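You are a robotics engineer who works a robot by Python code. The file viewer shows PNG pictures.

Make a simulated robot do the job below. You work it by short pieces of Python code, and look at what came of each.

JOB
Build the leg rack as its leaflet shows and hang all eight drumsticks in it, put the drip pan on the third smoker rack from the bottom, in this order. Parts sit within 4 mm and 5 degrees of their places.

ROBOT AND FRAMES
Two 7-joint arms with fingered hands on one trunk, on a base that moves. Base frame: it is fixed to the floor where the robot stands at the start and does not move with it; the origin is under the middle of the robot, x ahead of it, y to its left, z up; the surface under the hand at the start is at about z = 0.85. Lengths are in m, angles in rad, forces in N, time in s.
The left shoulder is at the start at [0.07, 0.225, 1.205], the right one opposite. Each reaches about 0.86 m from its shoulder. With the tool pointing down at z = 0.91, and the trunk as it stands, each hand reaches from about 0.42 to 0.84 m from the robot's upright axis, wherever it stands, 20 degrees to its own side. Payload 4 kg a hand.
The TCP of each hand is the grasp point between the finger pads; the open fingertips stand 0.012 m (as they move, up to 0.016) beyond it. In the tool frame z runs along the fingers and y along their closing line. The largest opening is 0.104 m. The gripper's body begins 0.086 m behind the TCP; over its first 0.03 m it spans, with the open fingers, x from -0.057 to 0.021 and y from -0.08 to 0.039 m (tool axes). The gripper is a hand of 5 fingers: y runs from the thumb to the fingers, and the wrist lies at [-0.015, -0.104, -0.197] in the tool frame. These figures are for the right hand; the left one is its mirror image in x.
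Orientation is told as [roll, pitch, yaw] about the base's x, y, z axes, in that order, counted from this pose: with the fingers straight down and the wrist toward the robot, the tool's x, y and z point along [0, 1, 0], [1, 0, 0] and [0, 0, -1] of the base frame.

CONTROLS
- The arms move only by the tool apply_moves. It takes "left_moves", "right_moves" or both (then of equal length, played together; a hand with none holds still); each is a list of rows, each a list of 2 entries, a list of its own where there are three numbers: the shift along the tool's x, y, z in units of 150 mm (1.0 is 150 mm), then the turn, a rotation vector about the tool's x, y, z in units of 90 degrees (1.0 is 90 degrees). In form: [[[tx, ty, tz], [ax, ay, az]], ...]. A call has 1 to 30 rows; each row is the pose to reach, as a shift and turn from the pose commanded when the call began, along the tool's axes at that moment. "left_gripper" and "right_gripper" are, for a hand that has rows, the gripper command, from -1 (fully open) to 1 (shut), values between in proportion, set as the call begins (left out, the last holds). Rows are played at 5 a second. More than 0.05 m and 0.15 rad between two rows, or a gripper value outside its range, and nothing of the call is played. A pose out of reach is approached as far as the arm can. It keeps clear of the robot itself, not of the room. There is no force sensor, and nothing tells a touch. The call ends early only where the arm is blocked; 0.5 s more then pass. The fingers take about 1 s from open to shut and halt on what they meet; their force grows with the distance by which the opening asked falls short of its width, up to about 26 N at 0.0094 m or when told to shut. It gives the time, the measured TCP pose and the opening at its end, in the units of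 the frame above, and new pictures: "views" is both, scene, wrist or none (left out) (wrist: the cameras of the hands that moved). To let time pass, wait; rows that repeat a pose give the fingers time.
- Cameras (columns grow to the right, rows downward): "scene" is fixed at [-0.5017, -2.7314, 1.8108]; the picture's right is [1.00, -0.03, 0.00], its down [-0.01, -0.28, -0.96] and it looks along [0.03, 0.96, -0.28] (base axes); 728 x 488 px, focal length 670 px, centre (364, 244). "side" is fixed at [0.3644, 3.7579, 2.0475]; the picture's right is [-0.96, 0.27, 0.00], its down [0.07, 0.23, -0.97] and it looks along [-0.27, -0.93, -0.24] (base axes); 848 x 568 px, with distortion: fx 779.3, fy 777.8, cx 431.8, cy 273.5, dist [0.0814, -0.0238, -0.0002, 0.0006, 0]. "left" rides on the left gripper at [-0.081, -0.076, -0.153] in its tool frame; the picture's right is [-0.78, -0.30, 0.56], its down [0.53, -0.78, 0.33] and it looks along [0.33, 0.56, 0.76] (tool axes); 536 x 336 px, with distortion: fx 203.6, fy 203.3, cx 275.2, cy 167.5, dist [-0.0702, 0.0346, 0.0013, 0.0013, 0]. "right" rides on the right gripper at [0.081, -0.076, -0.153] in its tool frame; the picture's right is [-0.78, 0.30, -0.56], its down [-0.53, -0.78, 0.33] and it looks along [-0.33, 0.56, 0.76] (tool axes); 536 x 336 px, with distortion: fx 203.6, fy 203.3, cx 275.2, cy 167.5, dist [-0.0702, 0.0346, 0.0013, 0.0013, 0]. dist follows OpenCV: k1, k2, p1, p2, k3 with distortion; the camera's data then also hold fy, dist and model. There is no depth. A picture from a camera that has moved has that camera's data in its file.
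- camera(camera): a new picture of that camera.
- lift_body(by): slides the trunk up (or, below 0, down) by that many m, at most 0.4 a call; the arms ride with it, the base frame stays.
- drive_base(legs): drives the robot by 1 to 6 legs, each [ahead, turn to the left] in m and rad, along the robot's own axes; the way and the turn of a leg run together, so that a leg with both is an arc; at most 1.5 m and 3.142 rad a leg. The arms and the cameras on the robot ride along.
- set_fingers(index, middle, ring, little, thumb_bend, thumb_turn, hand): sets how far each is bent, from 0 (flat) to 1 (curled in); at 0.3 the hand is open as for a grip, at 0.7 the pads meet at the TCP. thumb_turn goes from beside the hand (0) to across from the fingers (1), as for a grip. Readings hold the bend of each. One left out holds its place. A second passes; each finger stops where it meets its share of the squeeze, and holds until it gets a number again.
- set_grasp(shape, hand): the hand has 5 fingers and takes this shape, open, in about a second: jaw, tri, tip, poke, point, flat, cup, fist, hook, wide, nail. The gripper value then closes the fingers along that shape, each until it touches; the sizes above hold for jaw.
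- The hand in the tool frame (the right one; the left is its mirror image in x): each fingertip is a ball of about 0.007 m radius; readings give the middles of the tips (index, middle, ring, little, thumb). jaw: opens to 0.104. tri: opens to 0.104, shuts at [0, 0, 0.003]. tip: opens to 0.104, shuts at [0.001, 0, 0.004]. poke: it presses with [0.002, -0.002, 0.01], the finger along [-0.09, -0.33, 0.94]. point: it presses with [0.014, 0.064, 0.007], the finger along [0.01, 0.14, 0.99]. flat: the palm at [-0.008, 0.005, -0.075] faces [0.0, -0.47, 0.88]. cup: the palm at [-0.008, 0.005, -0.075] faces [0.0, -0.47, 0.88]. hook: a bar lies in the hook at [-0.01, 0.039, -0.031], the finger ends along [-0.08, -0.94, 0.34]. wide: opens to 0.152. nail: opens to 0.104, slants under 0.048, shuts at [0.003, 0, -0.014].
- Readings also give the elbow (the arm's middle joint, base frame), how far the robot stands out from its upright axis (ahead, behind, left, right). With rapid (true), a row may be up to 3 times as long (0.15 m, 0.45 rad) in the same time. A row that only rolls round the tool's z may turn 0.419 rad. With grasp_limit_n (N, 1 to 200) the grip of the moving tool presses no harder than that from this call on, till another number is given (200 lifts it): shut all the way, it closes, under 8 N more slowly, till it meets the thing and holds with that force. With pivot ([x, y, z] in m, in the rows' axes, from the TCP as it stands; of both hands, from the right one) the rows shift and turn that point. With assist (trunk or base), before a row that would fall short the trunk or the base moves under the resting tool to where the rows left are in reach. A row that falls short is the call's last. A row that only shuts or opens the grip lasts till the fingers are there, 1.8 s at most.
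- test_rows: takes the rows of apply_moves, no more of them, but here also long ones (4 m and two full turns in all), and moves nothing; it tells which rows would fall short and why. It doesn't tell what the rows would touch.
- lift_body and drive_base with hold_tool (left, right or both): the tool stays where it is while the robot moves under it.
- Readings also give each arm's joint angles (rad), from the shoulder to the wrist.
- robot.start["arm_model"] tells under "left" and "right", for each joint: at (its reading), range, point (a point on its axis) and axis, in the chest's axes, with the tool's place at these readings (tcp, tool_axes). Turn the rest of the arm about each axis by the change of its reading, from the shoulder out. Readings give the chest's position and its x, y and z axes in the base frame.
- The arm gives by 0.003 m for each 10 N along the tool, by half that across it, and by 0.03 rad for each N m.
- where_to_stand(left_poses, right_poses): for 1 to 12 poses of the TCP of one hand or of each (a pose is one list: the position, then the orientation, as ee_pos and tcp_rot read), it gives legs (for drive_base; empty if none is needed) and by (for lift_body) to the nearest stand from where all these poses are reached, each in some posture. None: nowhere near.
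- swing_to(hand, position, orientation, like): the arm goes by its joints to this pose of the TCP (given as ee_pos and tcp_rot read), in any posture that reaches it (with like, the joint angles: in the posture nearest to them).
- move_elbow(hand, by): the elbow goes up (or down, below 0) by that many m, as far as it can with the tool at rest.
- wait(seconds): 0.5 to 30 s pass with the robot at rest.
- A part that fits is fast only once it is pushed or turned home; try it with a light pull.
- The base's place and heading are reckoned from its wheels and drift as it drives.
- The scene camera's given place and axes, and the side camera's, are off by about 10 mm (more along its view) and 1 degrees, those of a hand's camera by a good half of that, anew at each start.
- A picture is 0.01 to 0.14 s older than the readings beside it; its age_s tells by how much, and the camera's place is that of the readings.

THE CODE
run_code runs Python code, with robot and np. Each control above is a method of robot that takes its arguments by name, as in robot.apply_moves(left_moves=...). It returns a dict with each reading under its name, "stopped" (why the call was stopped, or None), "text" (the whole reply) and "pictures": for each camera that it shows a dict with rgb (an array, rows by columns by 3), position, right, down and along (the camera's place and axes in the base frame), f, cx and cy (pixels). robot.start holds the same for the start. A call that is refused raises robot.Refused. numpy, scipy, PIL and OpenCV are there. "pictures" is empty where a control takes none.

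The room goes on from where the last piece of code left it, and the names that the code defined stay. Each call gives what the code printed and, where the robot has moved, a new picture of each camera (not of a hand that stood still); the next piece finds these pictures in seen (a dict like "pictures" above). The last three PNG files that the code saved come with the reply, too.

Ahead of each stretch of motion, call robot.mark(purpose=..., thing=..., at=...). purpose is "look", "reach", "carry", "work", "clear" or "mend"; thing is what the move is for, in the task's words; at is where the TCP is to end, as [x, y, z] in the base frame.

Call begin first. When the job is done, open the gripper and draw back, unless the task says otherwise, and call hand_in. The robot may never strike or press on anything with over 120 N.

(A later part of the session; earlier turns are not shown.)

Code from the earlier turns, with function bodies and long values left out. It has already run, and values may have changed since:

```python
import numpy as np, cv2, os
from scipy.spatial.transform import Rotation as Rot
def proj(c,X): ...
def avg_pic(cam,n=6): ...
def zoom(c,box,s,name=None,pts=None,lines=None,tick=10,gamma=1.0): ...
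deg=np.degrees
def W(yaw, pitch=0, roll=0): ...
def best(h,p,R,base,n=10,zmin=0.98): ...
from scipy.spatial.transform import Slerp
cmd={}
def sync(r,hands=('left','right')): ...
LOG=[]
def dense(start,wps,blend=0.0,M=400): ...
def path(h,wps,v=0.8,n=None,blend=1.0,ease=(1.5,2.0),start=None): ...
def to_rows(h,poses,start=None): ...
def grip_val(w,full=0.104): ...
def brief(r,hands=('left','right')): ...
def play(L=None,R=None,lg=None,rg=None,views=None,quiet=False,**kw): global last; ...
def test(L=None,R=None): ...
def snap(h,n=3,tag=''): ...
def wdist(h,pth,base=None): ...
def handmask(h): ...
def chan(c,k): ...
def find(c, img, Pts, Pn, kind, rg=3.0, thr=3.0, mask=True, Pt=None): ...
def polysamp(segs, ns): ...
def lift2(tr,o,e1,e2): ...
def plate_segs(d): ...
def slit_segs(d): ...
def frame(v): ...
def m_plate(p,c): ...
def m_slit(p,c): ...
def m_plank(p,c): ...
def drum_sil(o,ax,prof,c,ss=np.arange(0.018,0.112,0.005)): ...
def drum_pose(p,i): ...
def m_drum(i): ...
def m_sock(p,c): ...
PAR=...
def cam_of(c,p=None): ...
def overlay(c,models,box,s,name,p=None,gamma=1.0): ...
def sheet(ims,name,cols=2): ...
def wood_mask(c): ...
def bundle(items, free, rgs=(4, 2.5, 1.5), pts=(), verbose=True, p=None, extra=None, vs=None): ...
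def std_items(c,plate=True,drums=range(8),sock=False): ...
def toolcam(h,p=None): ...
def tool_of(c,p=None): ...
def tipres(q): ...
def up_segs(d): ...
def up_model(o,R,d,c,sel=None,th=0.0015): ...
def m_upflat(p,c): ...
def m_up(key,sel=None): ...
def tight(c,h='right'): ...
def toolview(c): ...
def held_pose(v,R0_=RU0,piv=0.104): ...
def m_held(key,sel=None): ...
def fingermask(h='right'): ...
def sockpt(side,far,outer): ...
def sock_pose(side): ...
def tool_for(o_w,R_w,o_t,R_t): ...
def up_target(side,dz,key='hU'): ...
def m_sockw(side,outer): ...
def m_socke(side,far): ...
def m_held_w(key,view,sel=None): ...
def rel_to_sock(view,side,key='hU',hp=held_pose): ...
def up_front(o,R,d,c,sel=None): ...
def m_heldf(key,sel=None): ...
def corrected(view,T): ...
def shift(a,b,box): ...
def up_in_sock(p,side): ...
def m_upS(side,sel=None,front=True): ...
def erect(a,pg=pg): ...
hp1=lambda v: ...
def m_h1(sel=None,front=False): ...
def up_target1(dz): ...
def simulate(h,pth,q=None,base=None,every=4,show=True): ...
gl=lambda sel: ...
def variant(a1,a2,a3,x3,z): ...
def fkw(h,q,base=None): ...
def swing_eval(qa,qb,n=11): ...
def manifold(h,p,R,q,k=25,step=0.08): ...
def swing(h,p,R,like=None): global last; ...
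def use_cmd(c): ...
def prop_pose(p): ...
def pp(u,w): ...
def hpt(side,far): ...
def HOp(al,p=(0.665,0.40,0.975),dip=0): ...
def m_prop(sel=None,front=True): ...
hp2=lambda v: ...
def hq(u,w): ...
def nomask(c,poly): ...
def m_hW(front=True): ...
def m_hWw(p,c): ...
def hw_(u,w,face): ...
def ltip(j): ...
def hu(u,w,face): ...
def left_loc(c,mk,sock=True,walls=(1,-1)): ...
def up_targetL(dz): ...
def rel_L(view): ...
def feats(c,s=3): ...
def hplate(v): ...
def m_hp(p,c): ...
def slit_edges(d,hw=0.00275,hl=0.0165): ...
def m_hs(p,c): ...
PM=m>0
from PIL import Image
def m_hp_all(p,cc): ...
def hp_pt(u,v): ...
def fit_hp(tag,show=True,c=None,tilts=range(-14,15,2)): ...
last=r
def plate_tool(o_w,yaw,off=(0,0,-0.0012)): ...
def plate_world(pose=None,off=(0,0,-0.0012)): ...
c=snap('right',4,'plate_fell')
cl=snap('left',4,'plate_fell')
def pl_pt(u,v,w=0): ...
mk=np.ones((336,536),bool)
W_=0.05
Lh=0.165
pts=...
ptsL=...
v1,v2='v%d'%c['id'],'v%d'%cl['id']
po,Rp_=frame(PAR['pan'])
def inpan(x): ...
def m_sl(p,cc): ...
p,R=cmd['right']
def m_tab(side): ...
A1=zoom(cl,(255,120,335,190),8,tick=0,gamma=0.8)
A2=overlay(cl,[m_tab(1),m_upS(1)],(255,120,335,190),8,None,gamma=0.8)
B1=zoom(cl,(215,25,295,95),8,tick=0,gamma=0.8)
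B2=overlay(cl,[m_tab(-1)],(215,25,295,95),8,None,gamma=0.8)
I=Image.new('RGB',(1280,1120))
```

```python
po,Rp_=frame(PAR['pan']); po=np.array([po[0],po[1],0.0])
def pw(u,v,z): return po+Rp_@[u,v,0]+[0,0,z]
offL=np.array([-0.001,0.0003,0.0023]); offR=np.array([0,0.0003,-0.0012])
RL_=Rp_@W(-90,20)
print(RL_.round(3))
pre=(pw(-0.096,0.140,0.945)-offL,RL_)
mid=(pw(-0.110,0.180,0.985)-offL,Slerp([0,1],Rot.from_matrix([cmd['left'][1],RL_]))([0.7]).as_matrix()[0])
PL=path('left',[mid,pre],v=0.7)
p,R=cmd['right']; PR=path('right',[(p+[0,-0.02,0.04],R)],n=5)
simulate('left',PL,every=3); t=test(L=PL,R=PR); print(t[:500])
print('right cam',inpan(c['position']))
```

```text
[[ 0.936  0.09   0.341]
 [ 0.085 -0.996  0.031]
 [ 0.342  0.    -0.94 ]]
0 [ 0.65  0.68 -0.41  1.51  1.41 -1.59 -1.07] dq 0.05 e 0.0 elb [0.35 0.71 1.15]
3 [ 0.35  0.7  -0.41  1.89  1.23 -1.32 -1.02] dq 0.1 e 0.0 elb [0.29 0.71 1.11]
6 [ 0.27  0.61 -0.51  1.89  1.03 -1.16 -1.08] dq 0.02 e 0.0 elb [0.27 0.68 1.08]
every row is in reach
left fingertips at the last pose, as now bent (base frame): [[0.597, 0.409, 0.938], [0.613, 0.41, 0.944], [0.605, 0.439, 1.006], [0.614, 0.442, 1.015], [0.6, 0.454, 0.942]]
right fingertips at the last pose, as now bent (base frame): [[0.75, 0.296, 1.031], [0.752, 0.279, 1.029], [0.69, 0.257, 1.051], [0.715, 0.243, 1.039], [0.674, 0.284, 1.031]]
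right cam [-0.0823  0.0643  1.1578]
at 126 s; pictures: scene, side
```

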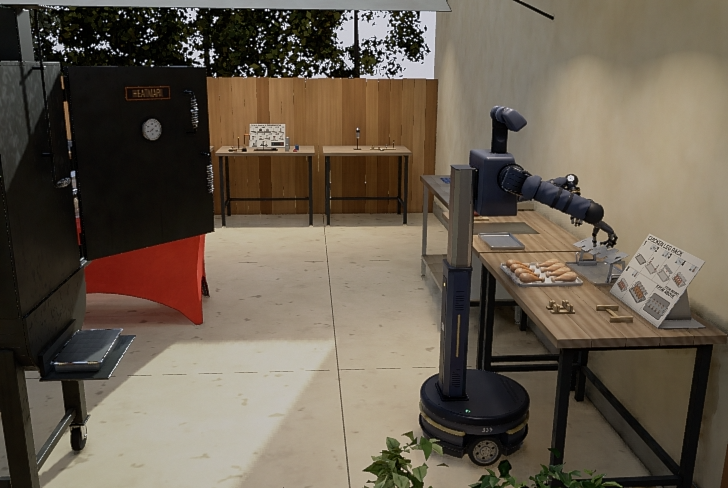

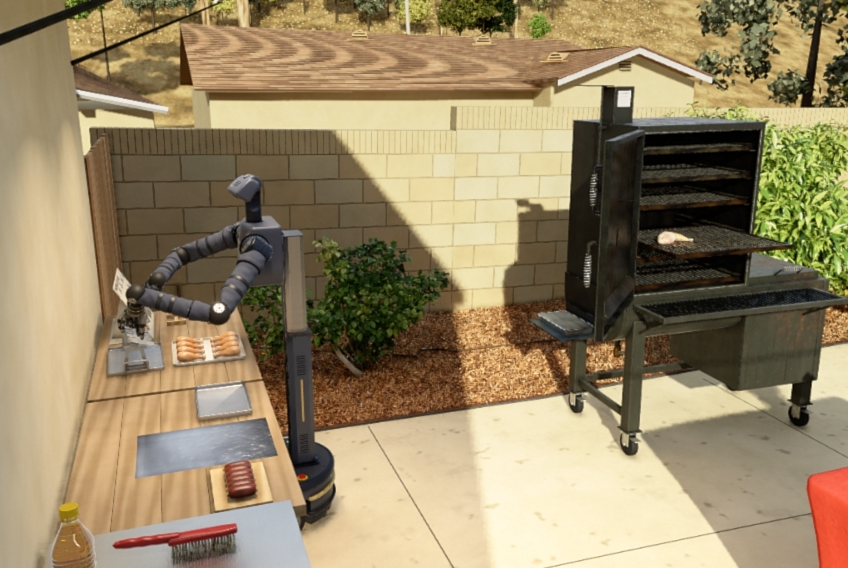

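```python
robot.mark(purpose='mend',thing='top plate of the leg rack',at=list(map(float,pw(-0.064,0.143,0.952))))
PL=path('left',[mid,pre],n=9)
r=play(L=PL,R=PR,lg=grip_val(0.004))
print(r['left_fingertips'])
def m_sl(p,cc):
    o,R=frame(p['plate']); d=p['pld'].copy(); d[5]=0.1475; return lift2(slit_edges(d),o,R[:,0],R[:,1])
c=snap('right',3,'push0'); c['id']=len(LOG)-1; use_cmd(c)
cl=snap('left',3,'push0'); cl['id']=len(LOG)-1
overlay(c,[m_plate,m_sl],(20,60,420,336),3,'/tmp/a.png'); overlay(cl,[m_plate,m_sl],(0,0,536,336),2,'/tmp/b.png')
```

```text
t 128.1 stopped None chest [0.1315, 0.2698, 1.3407] base [0.1272, 0.2723, 0.049]
  left pos [0.6013, 0.433, 0.9451] err mm [0.1 1.  2.4] deg [ 0.1  0.  -0.4] w 0.0041 q [0.284, 0.613, -0.513, 1.895, 1.035, -1.164, -1.072] elb [0.2739, 0.6848, 1.0804]
  right pos [0.6974, 0.286, 1.0344] err mm [-1.3  0.  -0.4] deg [ 0.1 -0.   0. ] w 0.0606 q [1.255, 0.454, -1.52, 1.74, 0.686, -1.237, 1.426] elb [0.5066, -0.0651, 1.2464]
[[-0.008, 0.0099, 0.0044], [0.0085, 0.0087, 0.0041], [0.0247, -0.0075, -0.0555], [0.0359, -0.0076, -0.0618], [0.0004, -0.0095, 0.0028]]
at 128 s; pictures: scene, right, left, side, a.png, b.png
```

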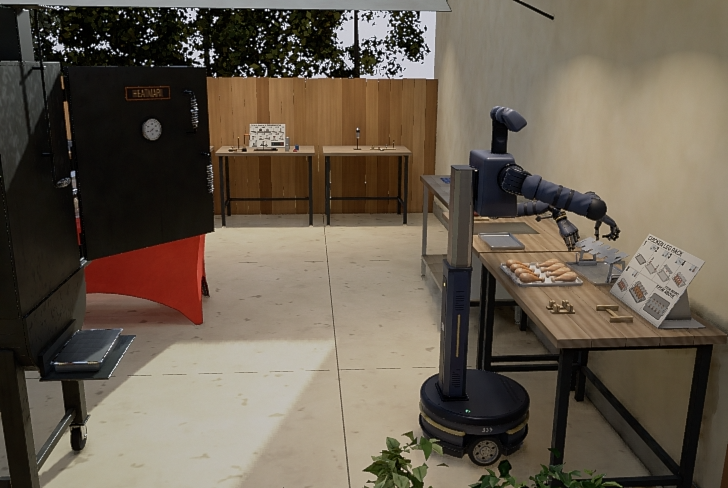

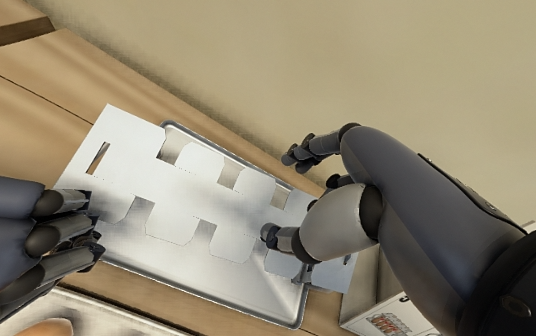

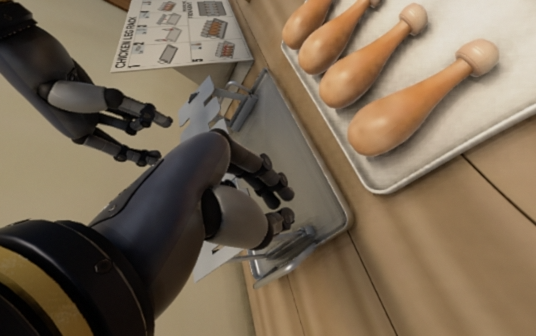

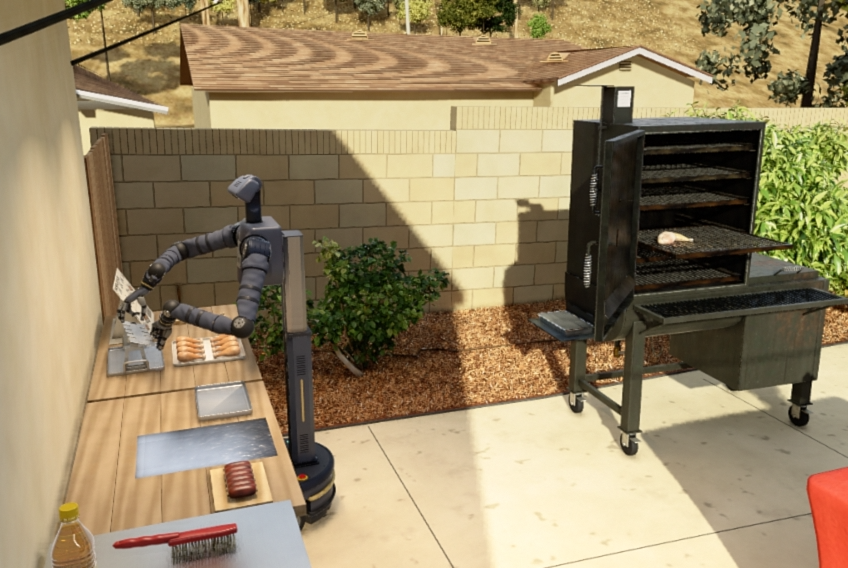

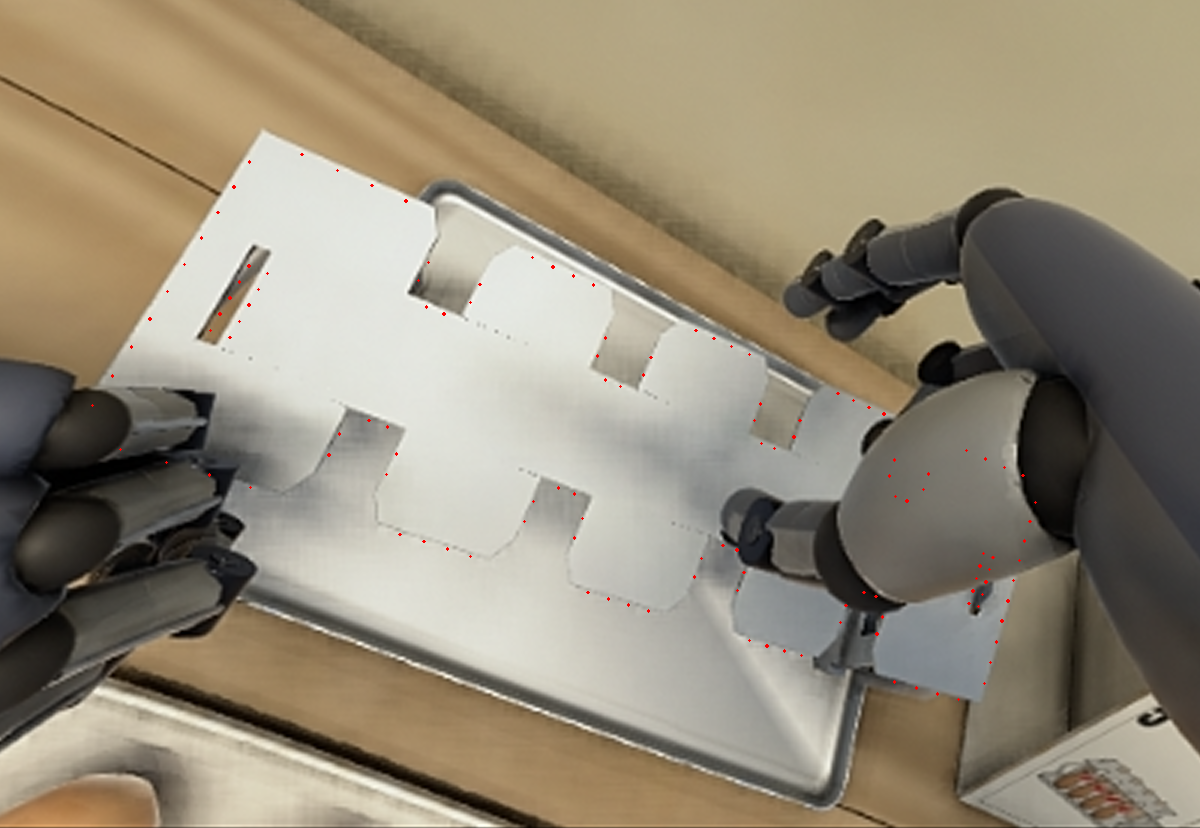

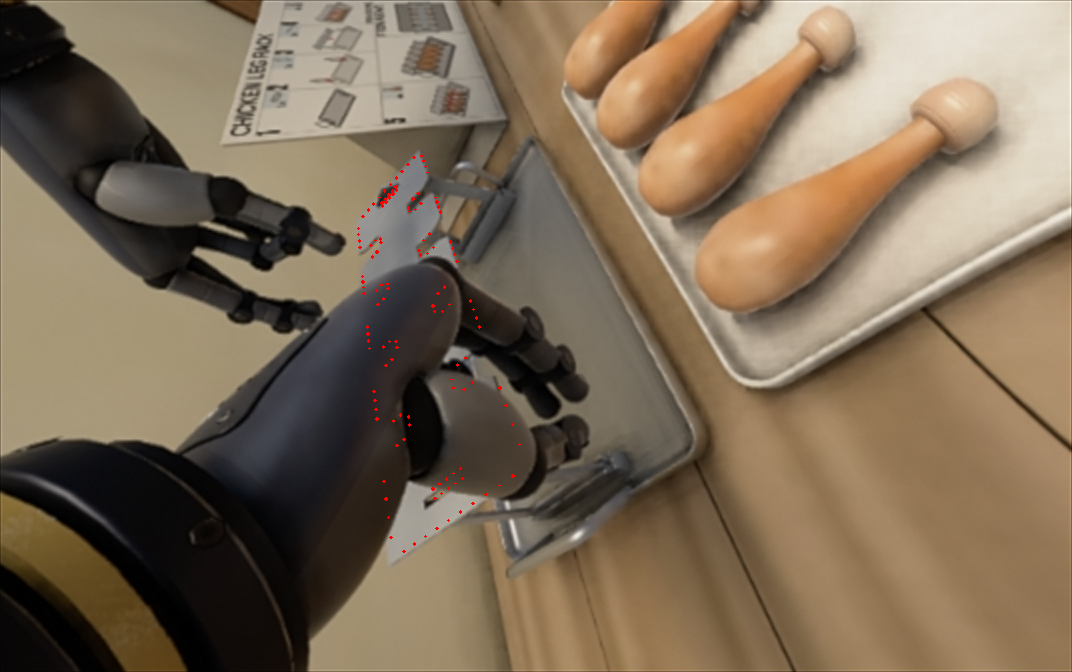

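```python
mkL=np.ones((336,536),bool); mkL[120:,:300]=False
left_loc(cl,mkL,sock=False)
PM2=PM.copy(); PM2[185:,:110]=False
old=PAR['plate'].copy()
bundle([(c,m_plate,'b','in',8,0.6,PM2)],['plate'],rgs=(6,4,2))
print(deg(PAR['plate'][3:]))
def show_plate():
    for s in (1,-1):
        print(s,[(inpan(pl_pt(u,s*0.1478)(PAR))*1000).round(1) for u in (-0.05,0,0.05)])
show_plate()
overlay(c,[m_plate,m_sl,m_upS(-1),m_sock],(20,60,420,336),3,'/tmp/a.png'); overlay(cl,[m_plate,m_upS(1),m_upS(-1)],(160,50,380,300),4,'/tmp/b.png')
```

```text
fit-cmd [-0.8  0.1  2.6] [ 0.35  0.15 -0.33]
{58: (69, 0.27)} []
plate [ 0.6959  0.2998  0.9756  0.1808  0.0003 -0.3517] sd [0.2 0.2 0.2 1.5 2.4 9.5]
[ 10.3603   0.0146 -20.1513]
1 [array([-72.8, 142.4, 958.4]), array([-26. , 146.7, 975.6]), array([ 20.7, 150.9, 992.8])]
-1 [array([ -46. , -152. ,  958.3]), array([   0.8, -147.7,  975.5]), array([  47.5, -143.5,  992.8])]
at 128 s; pictures: a.png, b.png
```

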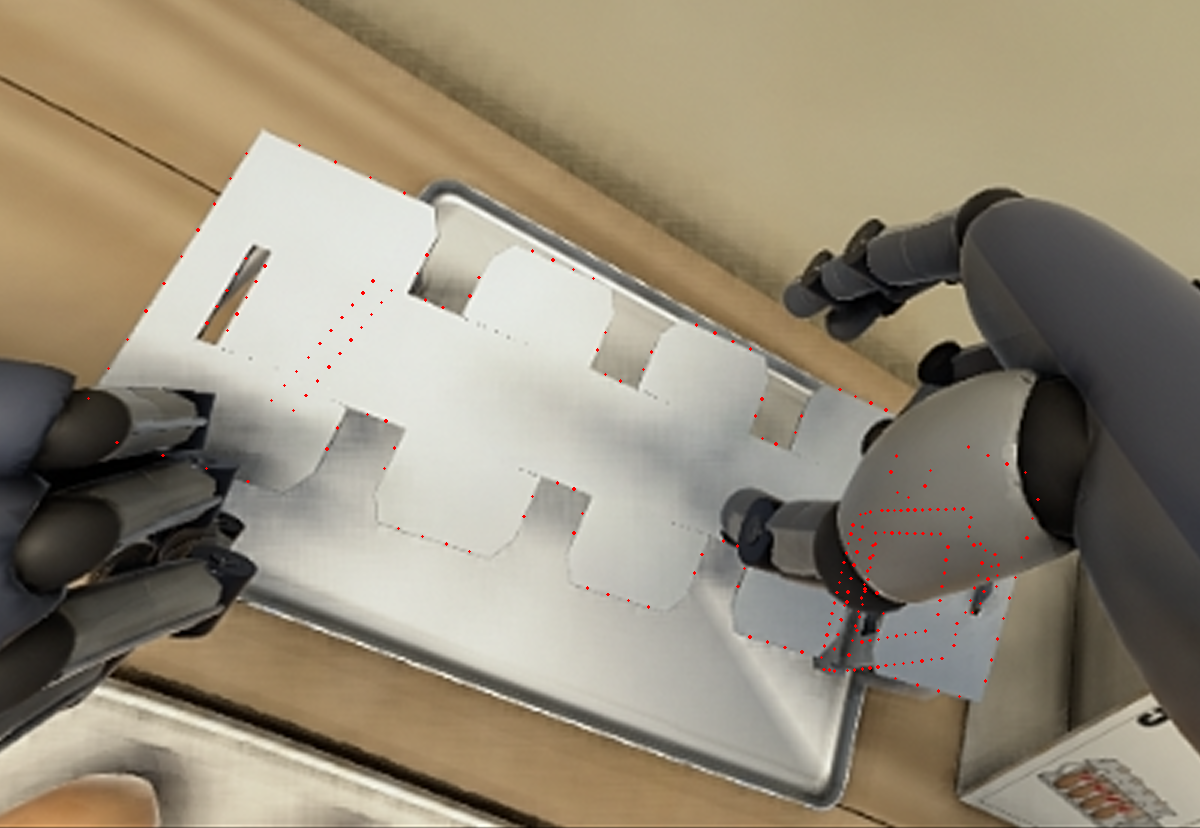

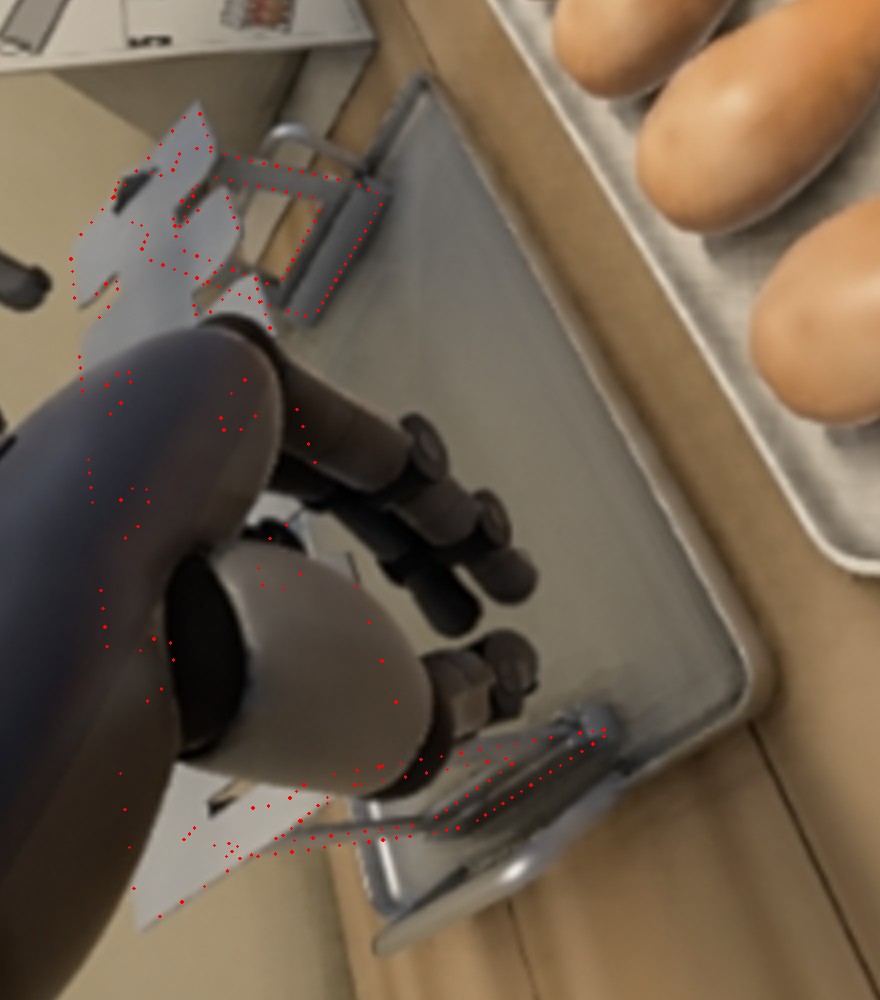

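```python
robot.mark(purpose='mend',thing='top plate of the leg rack',at=list(map(float,pw(-0.065,0.143,0.953))))
PL=[(pw(u,v,z)-offL,RL_) for u,v,z in ((-0.091,0.1405,0.946),(-0.086,0.141,0.947),(-0.082,0.1415,0.949),(-0.078,0.142,0.951),(-0.074,0.1425,0.953),(-0.070,0.143,0.954),(-0.067,0.1435,0.954),(-0.065,0.144,0.954))]
r=play(L=PL)
print(r['left_fingertips'])
c=snap('right',3,'push1'); c['id']=len(LOG)-1; use_cmd(c)
cl=snap('left',3,'push1'); cl['id']=len(LOG)-1
zoom(c,(20,60,420,336),3,'/tmp/a.png',tick=20); zoom(cl,(140,40,380,310),4,'/tmp/b.png',tick=20)
```

```text
t 130.0 stopped None chest [0.1313, 0.2698, 1.3407] base [0.1272, 0.2723, 0.049]
  left pos [0.6324, 0.4384, 0.9552] err mm [ 0.6 -0.3  3.5] deg [ 0.1  0.  -0.4] w 0.0041 q [0.374, 0.586, -0.517, 1.801, 1.077, -1.19, -1.11] elb [0.2986, 0.6801, 1.088]
[[-0.008, 0.0099, 0.0044], [0.0085, 0.0087, 0.0041], [0.0247, -0.0075, -0.0555], [0.0359, -0.0076, -0.0618], [0.0004, -0.0095, 0.0028]]
at 130 s; pictures: scene, left, side, a.png, b.png
```

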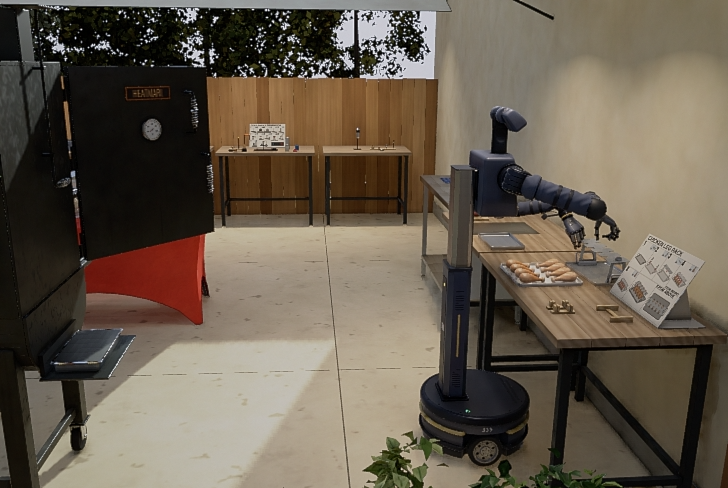

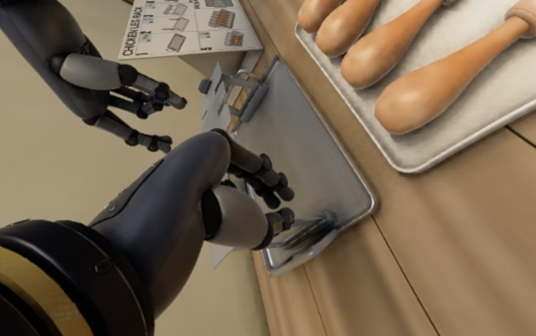

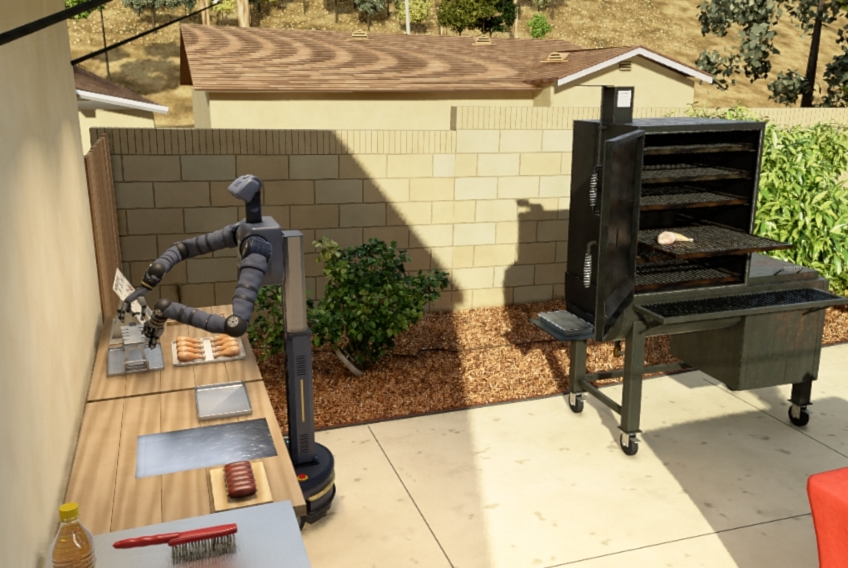

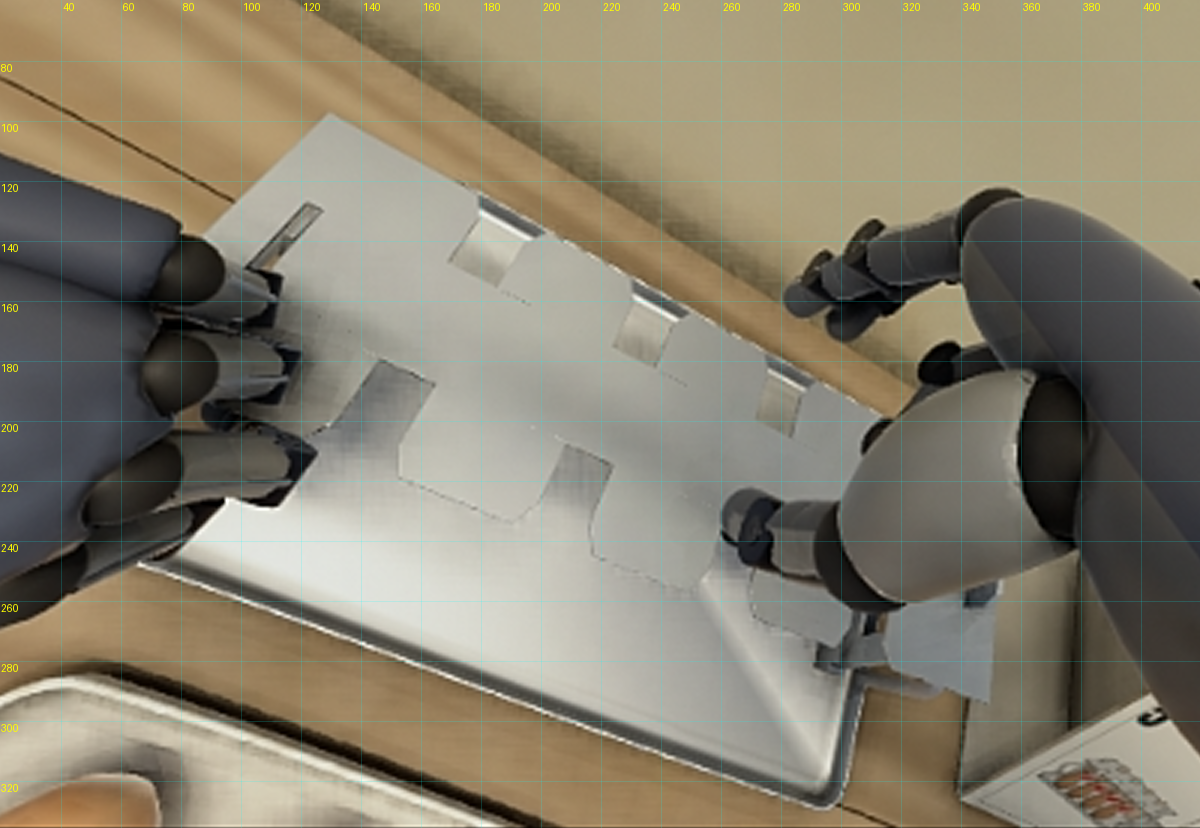

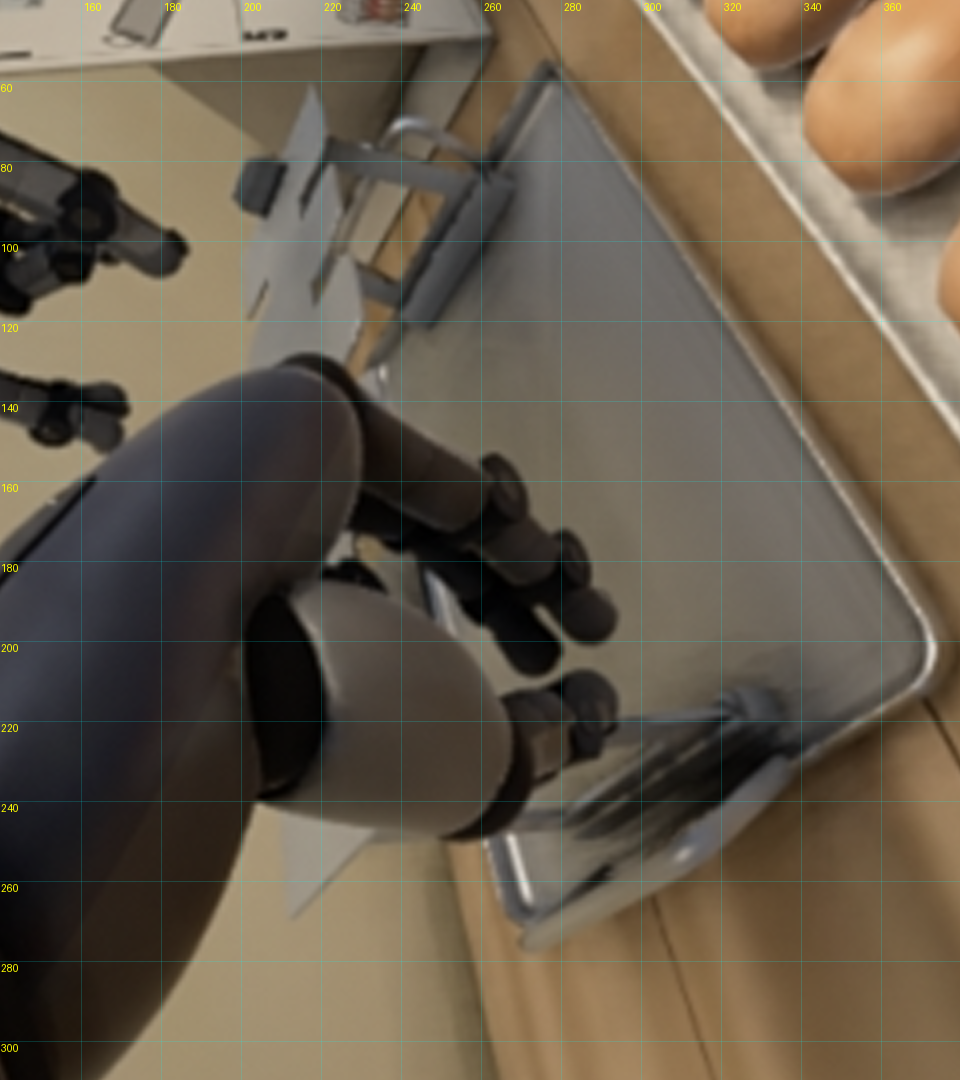

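```python
PAR['plate']=np.array([0.703,0.301,0.976,0.12,0.06,0.0])
pts=[(c,pl_pt(W_,Lh),(129.5,97),0.7),(c,pl_pt(-W_,-Lh),(349.3,293.3),0.7),(c,pl_pt(0.0202,0.105),(169,146.7),0.7),(c,pl_pt(0.0202,0.087),(186,155.5),0.7),(c,pl_pt(-0.0202,0.105),(147,179.7),0.7),(c,pl_pt(-0.0202,0.087),(164.7,187.5),0.7),(c,pl_pt(-0.0202,0.023),(223.5,214.3),0.7),(c,pl_pt(0.0202,-0.041),(283.3,205.3),0.7)]
for k in range(2): bundle([],['plate'],rgs=(1,),pts=[(a,b,c_,3.0 if k==0 else 0.7) for a,b,c_,d in pts],verbose=(k==1))
PM2=PM.copy(); PM2[130:,:128]=False
bundle([(c,m_plate,'b','in',8,0.6,PM2)],['plate'],rgs=(2,),pts=pts)
print(deg(PAR['plate'][3:])); show_plate()
A1=zoom(c,(85,110,145,170),10,tick=0); A2=overlay(c,[m_tab(1),m_sl],(85,110,145,170),10,None)
I=Image.new('RGB',(1200,600)); I.paste(A1,(0,0)); I.paste(A2,(600,0)); I.save('/tmp/a.png')
overlay(c,[m_plate,m_sl,m_upS(-1),m_sock],(20,60,420,336),3,'/tmp/b.png')
```

```text
{} [array([0.1, 0.3]), array([-0.3,  0.2]), array([0.1, 0.2]), array([-0.7, -0.4]), array([-0.4, -0.3]), array([0.3, 0.2]), array([0.7, 0.1]), array([ 0.1, -0.5])]
plate [ 0.7079  0.298   0.9731  0.1339  0.0624 -0.0155] sd [ 0.4  0.4  0.7  4.2 10.9 27.7]
{60: (57, 0.37)} [array([-0.2, -0.3]), array([-0. ,  0.8]), array([-0.1, -0.1]), array([-0.9, -0.6]), array([-0.8, -0.6]), array([-0.1,  0.1]), array([0.6, 0.2]), array([ 0.3, -0.4])]
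plate [ 0.7076  0.2981  0.9739  0.1324  0.0629 -0.0152] sd [0.2 0.2 0.3 1.6 2.8 7.6]
[ 7.5878  3.6036 -0.8725]
1 [array([-57.5, 142. , 982.5]), array([ -7.6, 144.1, 983.2]), array([ 42.4, 146.2, 984. ])]
-1 [array([ -44.8, -152.8,  963.9]), array([   5.2, -150.7,  964.6]), array([  55.1, -148.6,  965.4])]
at 130 s; pictures: a.png, b.png
```

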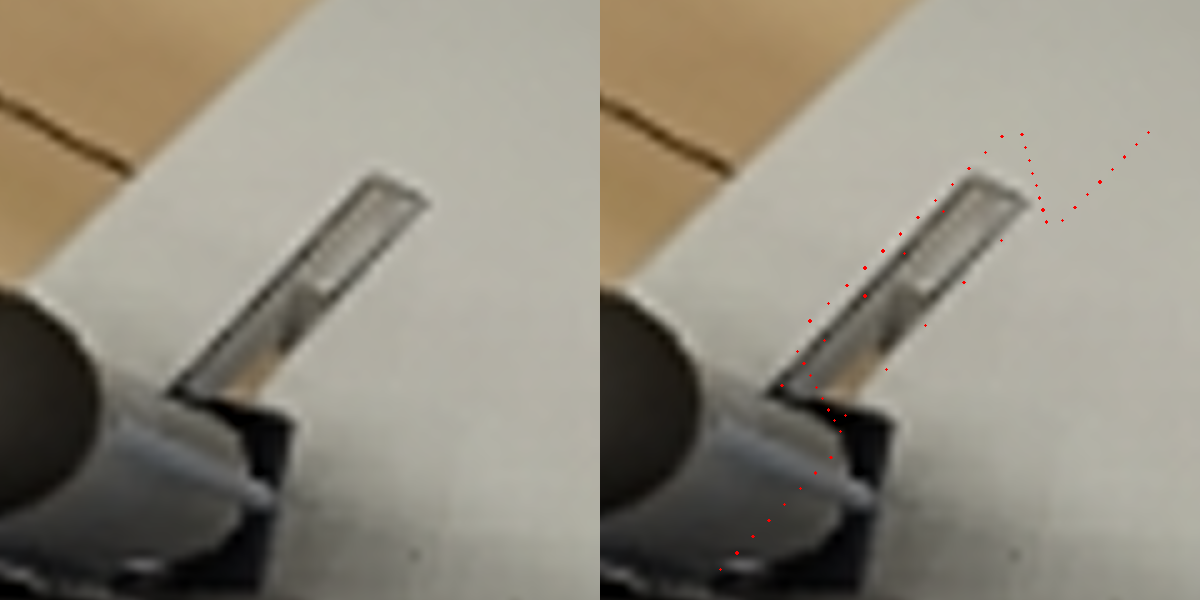

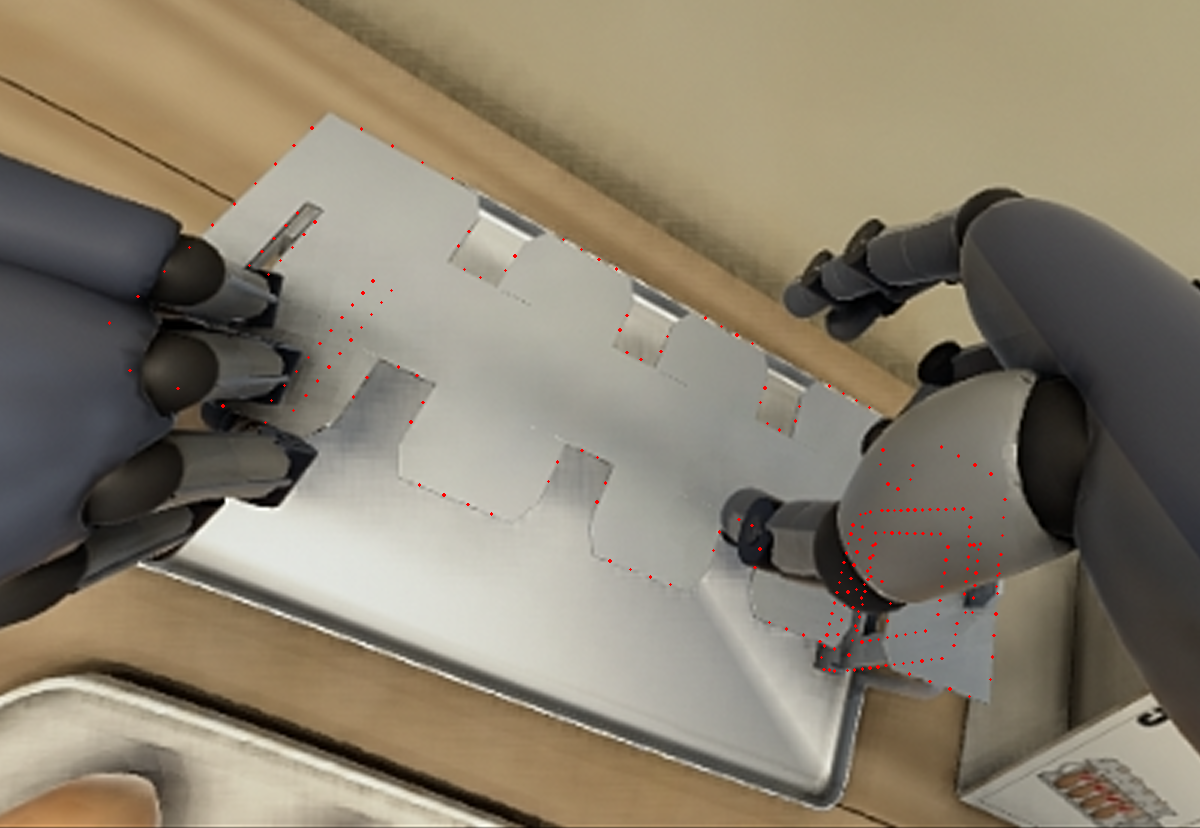

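```python
PL=[(pw(u,v,z)-offL,RL_) for u,v,z in ((-0.063,0.144,0.954),(-0.061,0.144,0.954),(-0.060,0.144,0.954))]
r=play(L=PL)
c=snap('right',3,'push2'); c['id']=len(LOG)-1; use_cmd(c)
cl=snap('left',3,'push2'); cl['id']=len(LOG)-1
zoom(c,(20,60,420,336),3,'/tmp/a.png',tick=20); zoom(cl,(140,40,380,310),4,'/tmp/b.png',tick=20)
```

```text
t 131.2 stopped None chest [0.1313, 0.2698, 1.3407] base [0.1272, 0.2723, 0.049]
  left pos [0.6373, 0.4402, 0.9533] err mm [0.6 1.  1.6] deg [ 0.1  0.  -0.4] w 0.0049 q [0.387, 0.581, -0.518, 1.78, 1.082, -1.19, -1.121] elb [0.3004, 0.6794, 1.0876]
at 131 s; pictures: scene, left, side, a.png, b.png
```

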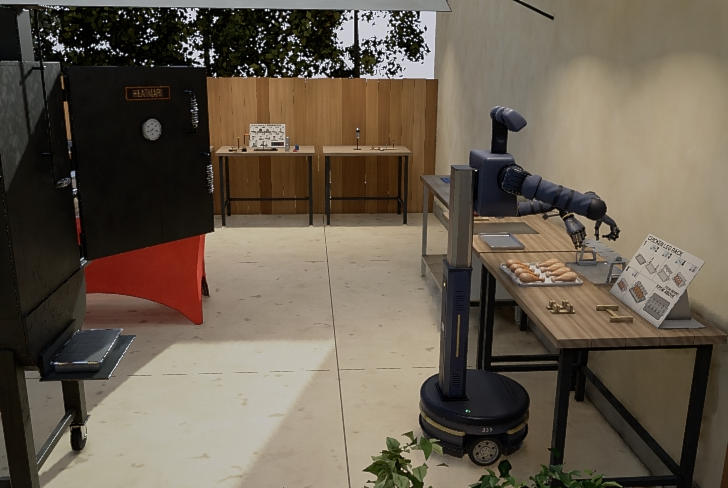

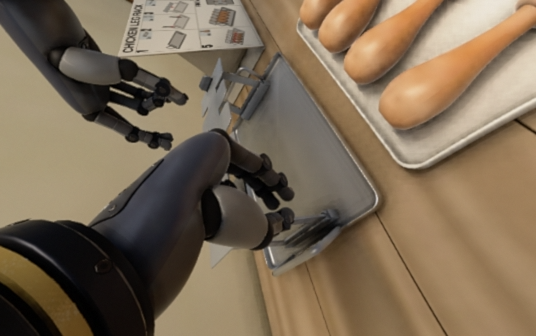

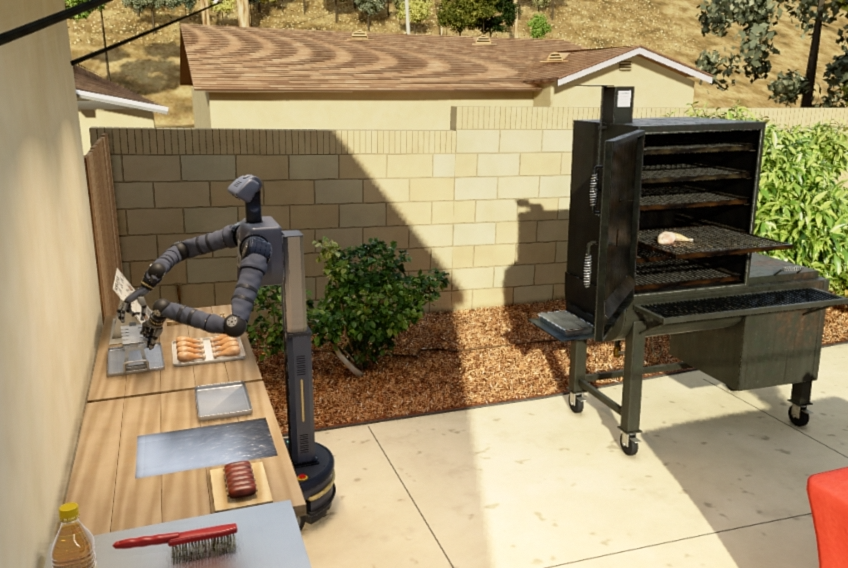

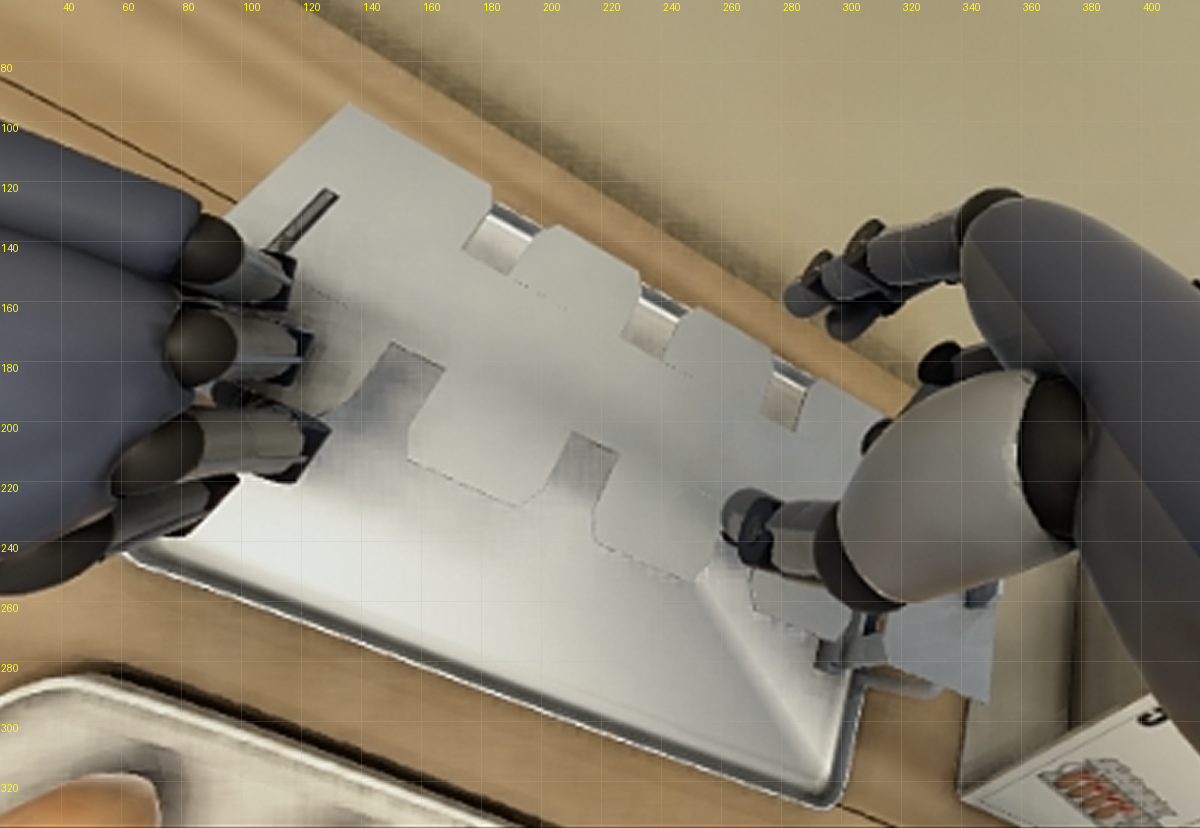

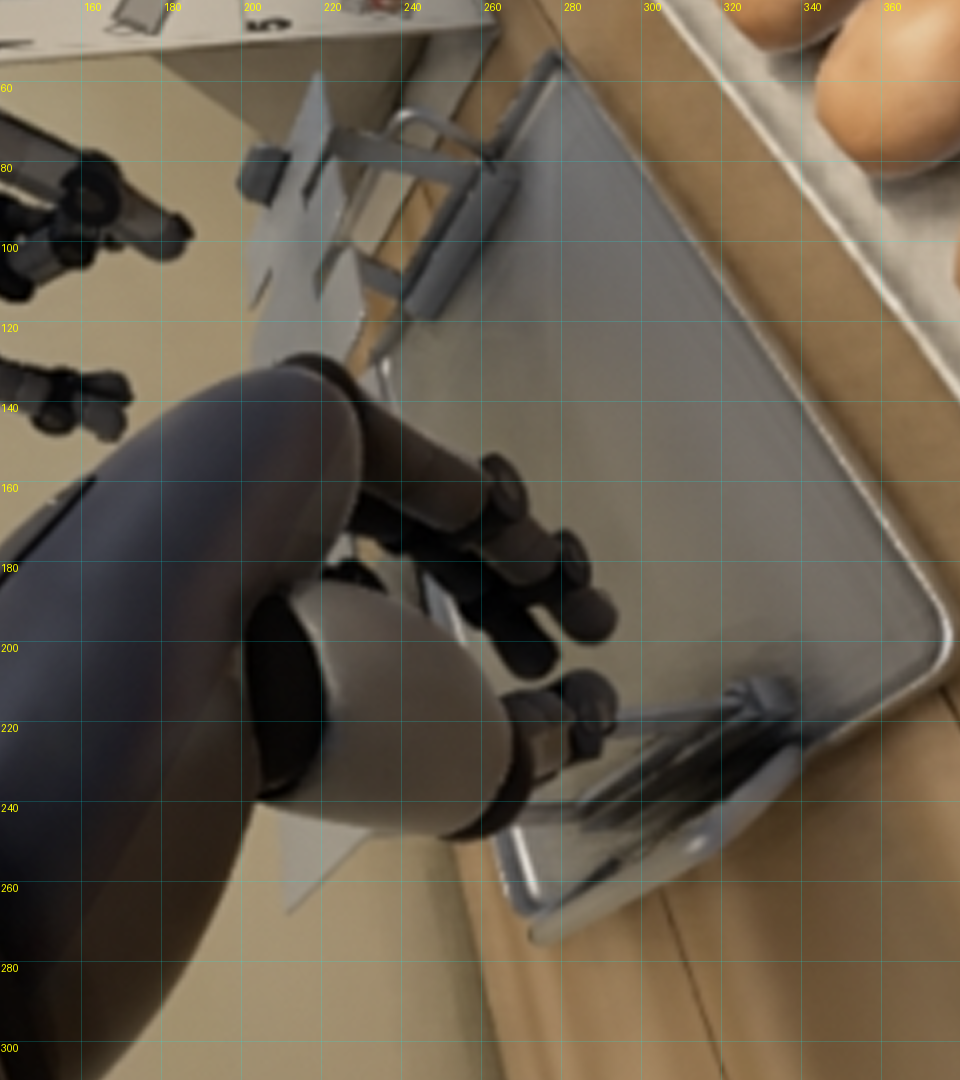

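```python
PAR['plate']=PAR['plate']+[0.003,0,0,-0.018,0,0]
PM2=PM.copy(); PM2[125:,:132]=False
bundle([(c,m_plate,'b','in',8,0.6,PM2)],['plate'],rgs=(5,3,2),pts=[(c,pl_pt(W_,Lh),(136,93.7),0.7),(c,pl_pt(-W_,-Lh),(349.3,293.3),0.7)])
print(deg(PAR['plate'][3:])); show_plate()
cp=LOG[c['id']-2]
A1=zoom(c,(95,110,145,155),13,tick=0); A2=zoom(cp,(95,110,145,155),13,tick=0)
I=Image.new('RGB',(1300,585)); I.paste(A1,(0,0)); I.paste(A2,(650,0)); I.save('/tmp/a.png')
cs_=avg_pic('scene',3); cd_=avg_pic('side',3)
A=zoom(cs_,(560,210,650,295),8,tick=0); B=zoom(cd_,(95,295,185,380),8,tick=0)
I=Image.new('RGB',(A.width+B.width,A.height)); I.paste(A,(0,0)); I.paste(B,(A.width,0)); I.save('/tmp/c.png')
print(last['left_fingertips'])
```

```text
{62: (58, 0.16)} [array([-0.2, -0.2]), array([-0.2,  1.1])]
plate [0.7113 0.298  0.9738 0.1089 0.0667 0.0083] sd [0.2 0.2 0.3 1.7 2.9 7.2]
[6.2398 3.8193 0.4757]
1 [array([-50.2, 142.8, 984.1]), array([ -0.2, 143.8, 983.7]), array([ 49.8, 144.7, 983.3])]
-1 [array([ -44.8, -152.1,  964.4]), array([   5.1, -151.1,  964. ]), array([  55.1, -150.2,  963.6])]
[[-0.008, 0.0099, 0.0044], [0.0093, 0.0078, 0.0034], [0.0247, -0.0075, -0.0555], [0.0359, -0.0076, -0.0618], [0.0004, -0.0095, 0.0028]]
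at 131 s; pictures: a.png, c.png
```

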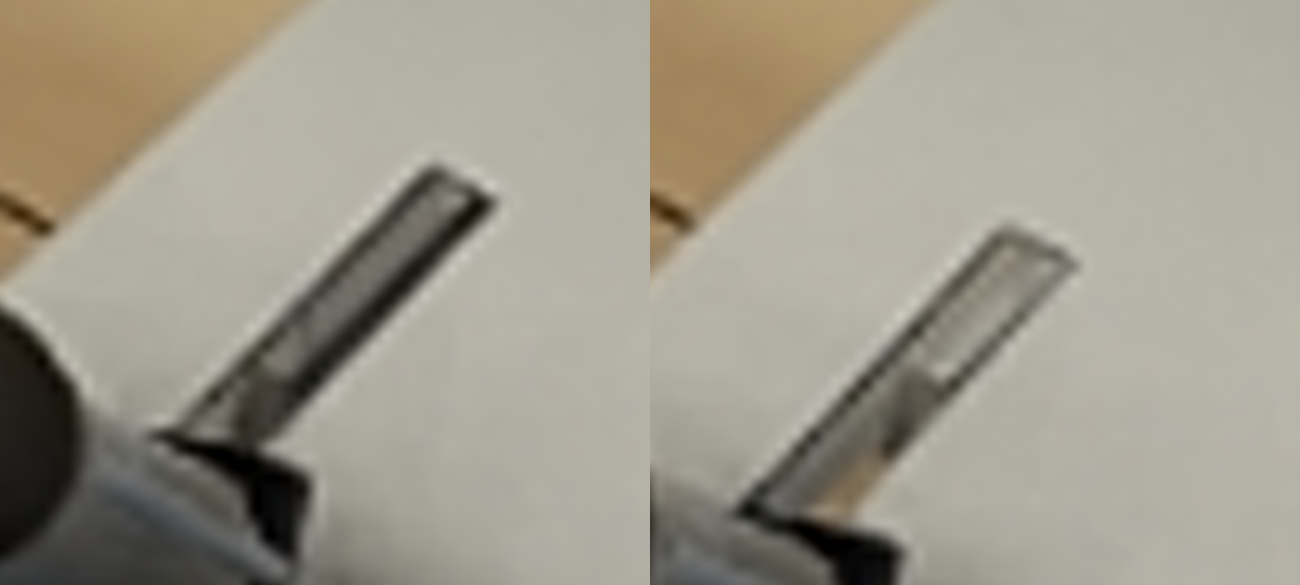

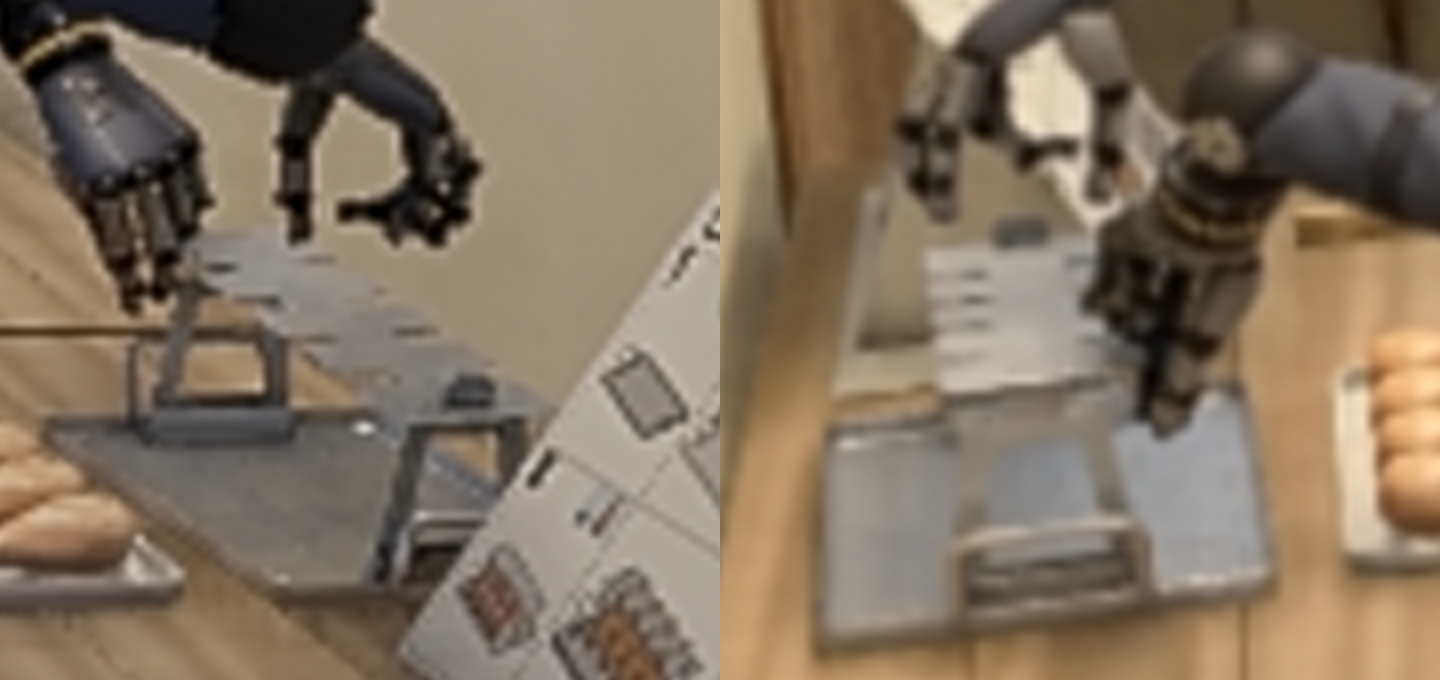

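```python
PL=[(pw(u,v,z)-offL,RL_) for u,v,z in ((-0.0587,0.1455,0.954),(-0.0573,0.147,0.954),(-0.056,0.148,0.954))]
r=play(L=PL)
c=snap('right',3,'push3'); c['id']=len(LOG)-1; use_cmd(c)
cl=snap('left',3,'push3'); cl['id']=len(LOG)-1
zoom(c,(20,60,420,336),3,'/tmp/a.png',tick=20); zoom(c,(100,105,150,150),13,'/tmp/b.png',tick=0)
```

```text
t 132.2 stopped None chest [0.1313, 0.2697, 1.3407] base [0.1272, 0.2723, 0.049]
  left pos [0.639, 0.4433, 0.955] err mm [-1.4 -0.2  3.3] deg [-0.   0.  -0.2] w 0.004 q [0.394, 0.583, -0.517, 1.768, 1.093, -1.192, -1.131] elb [0.3072, 0.6789, 1.0876]
at 132 s; pictures: scene, left, side, a.png, b.png
```

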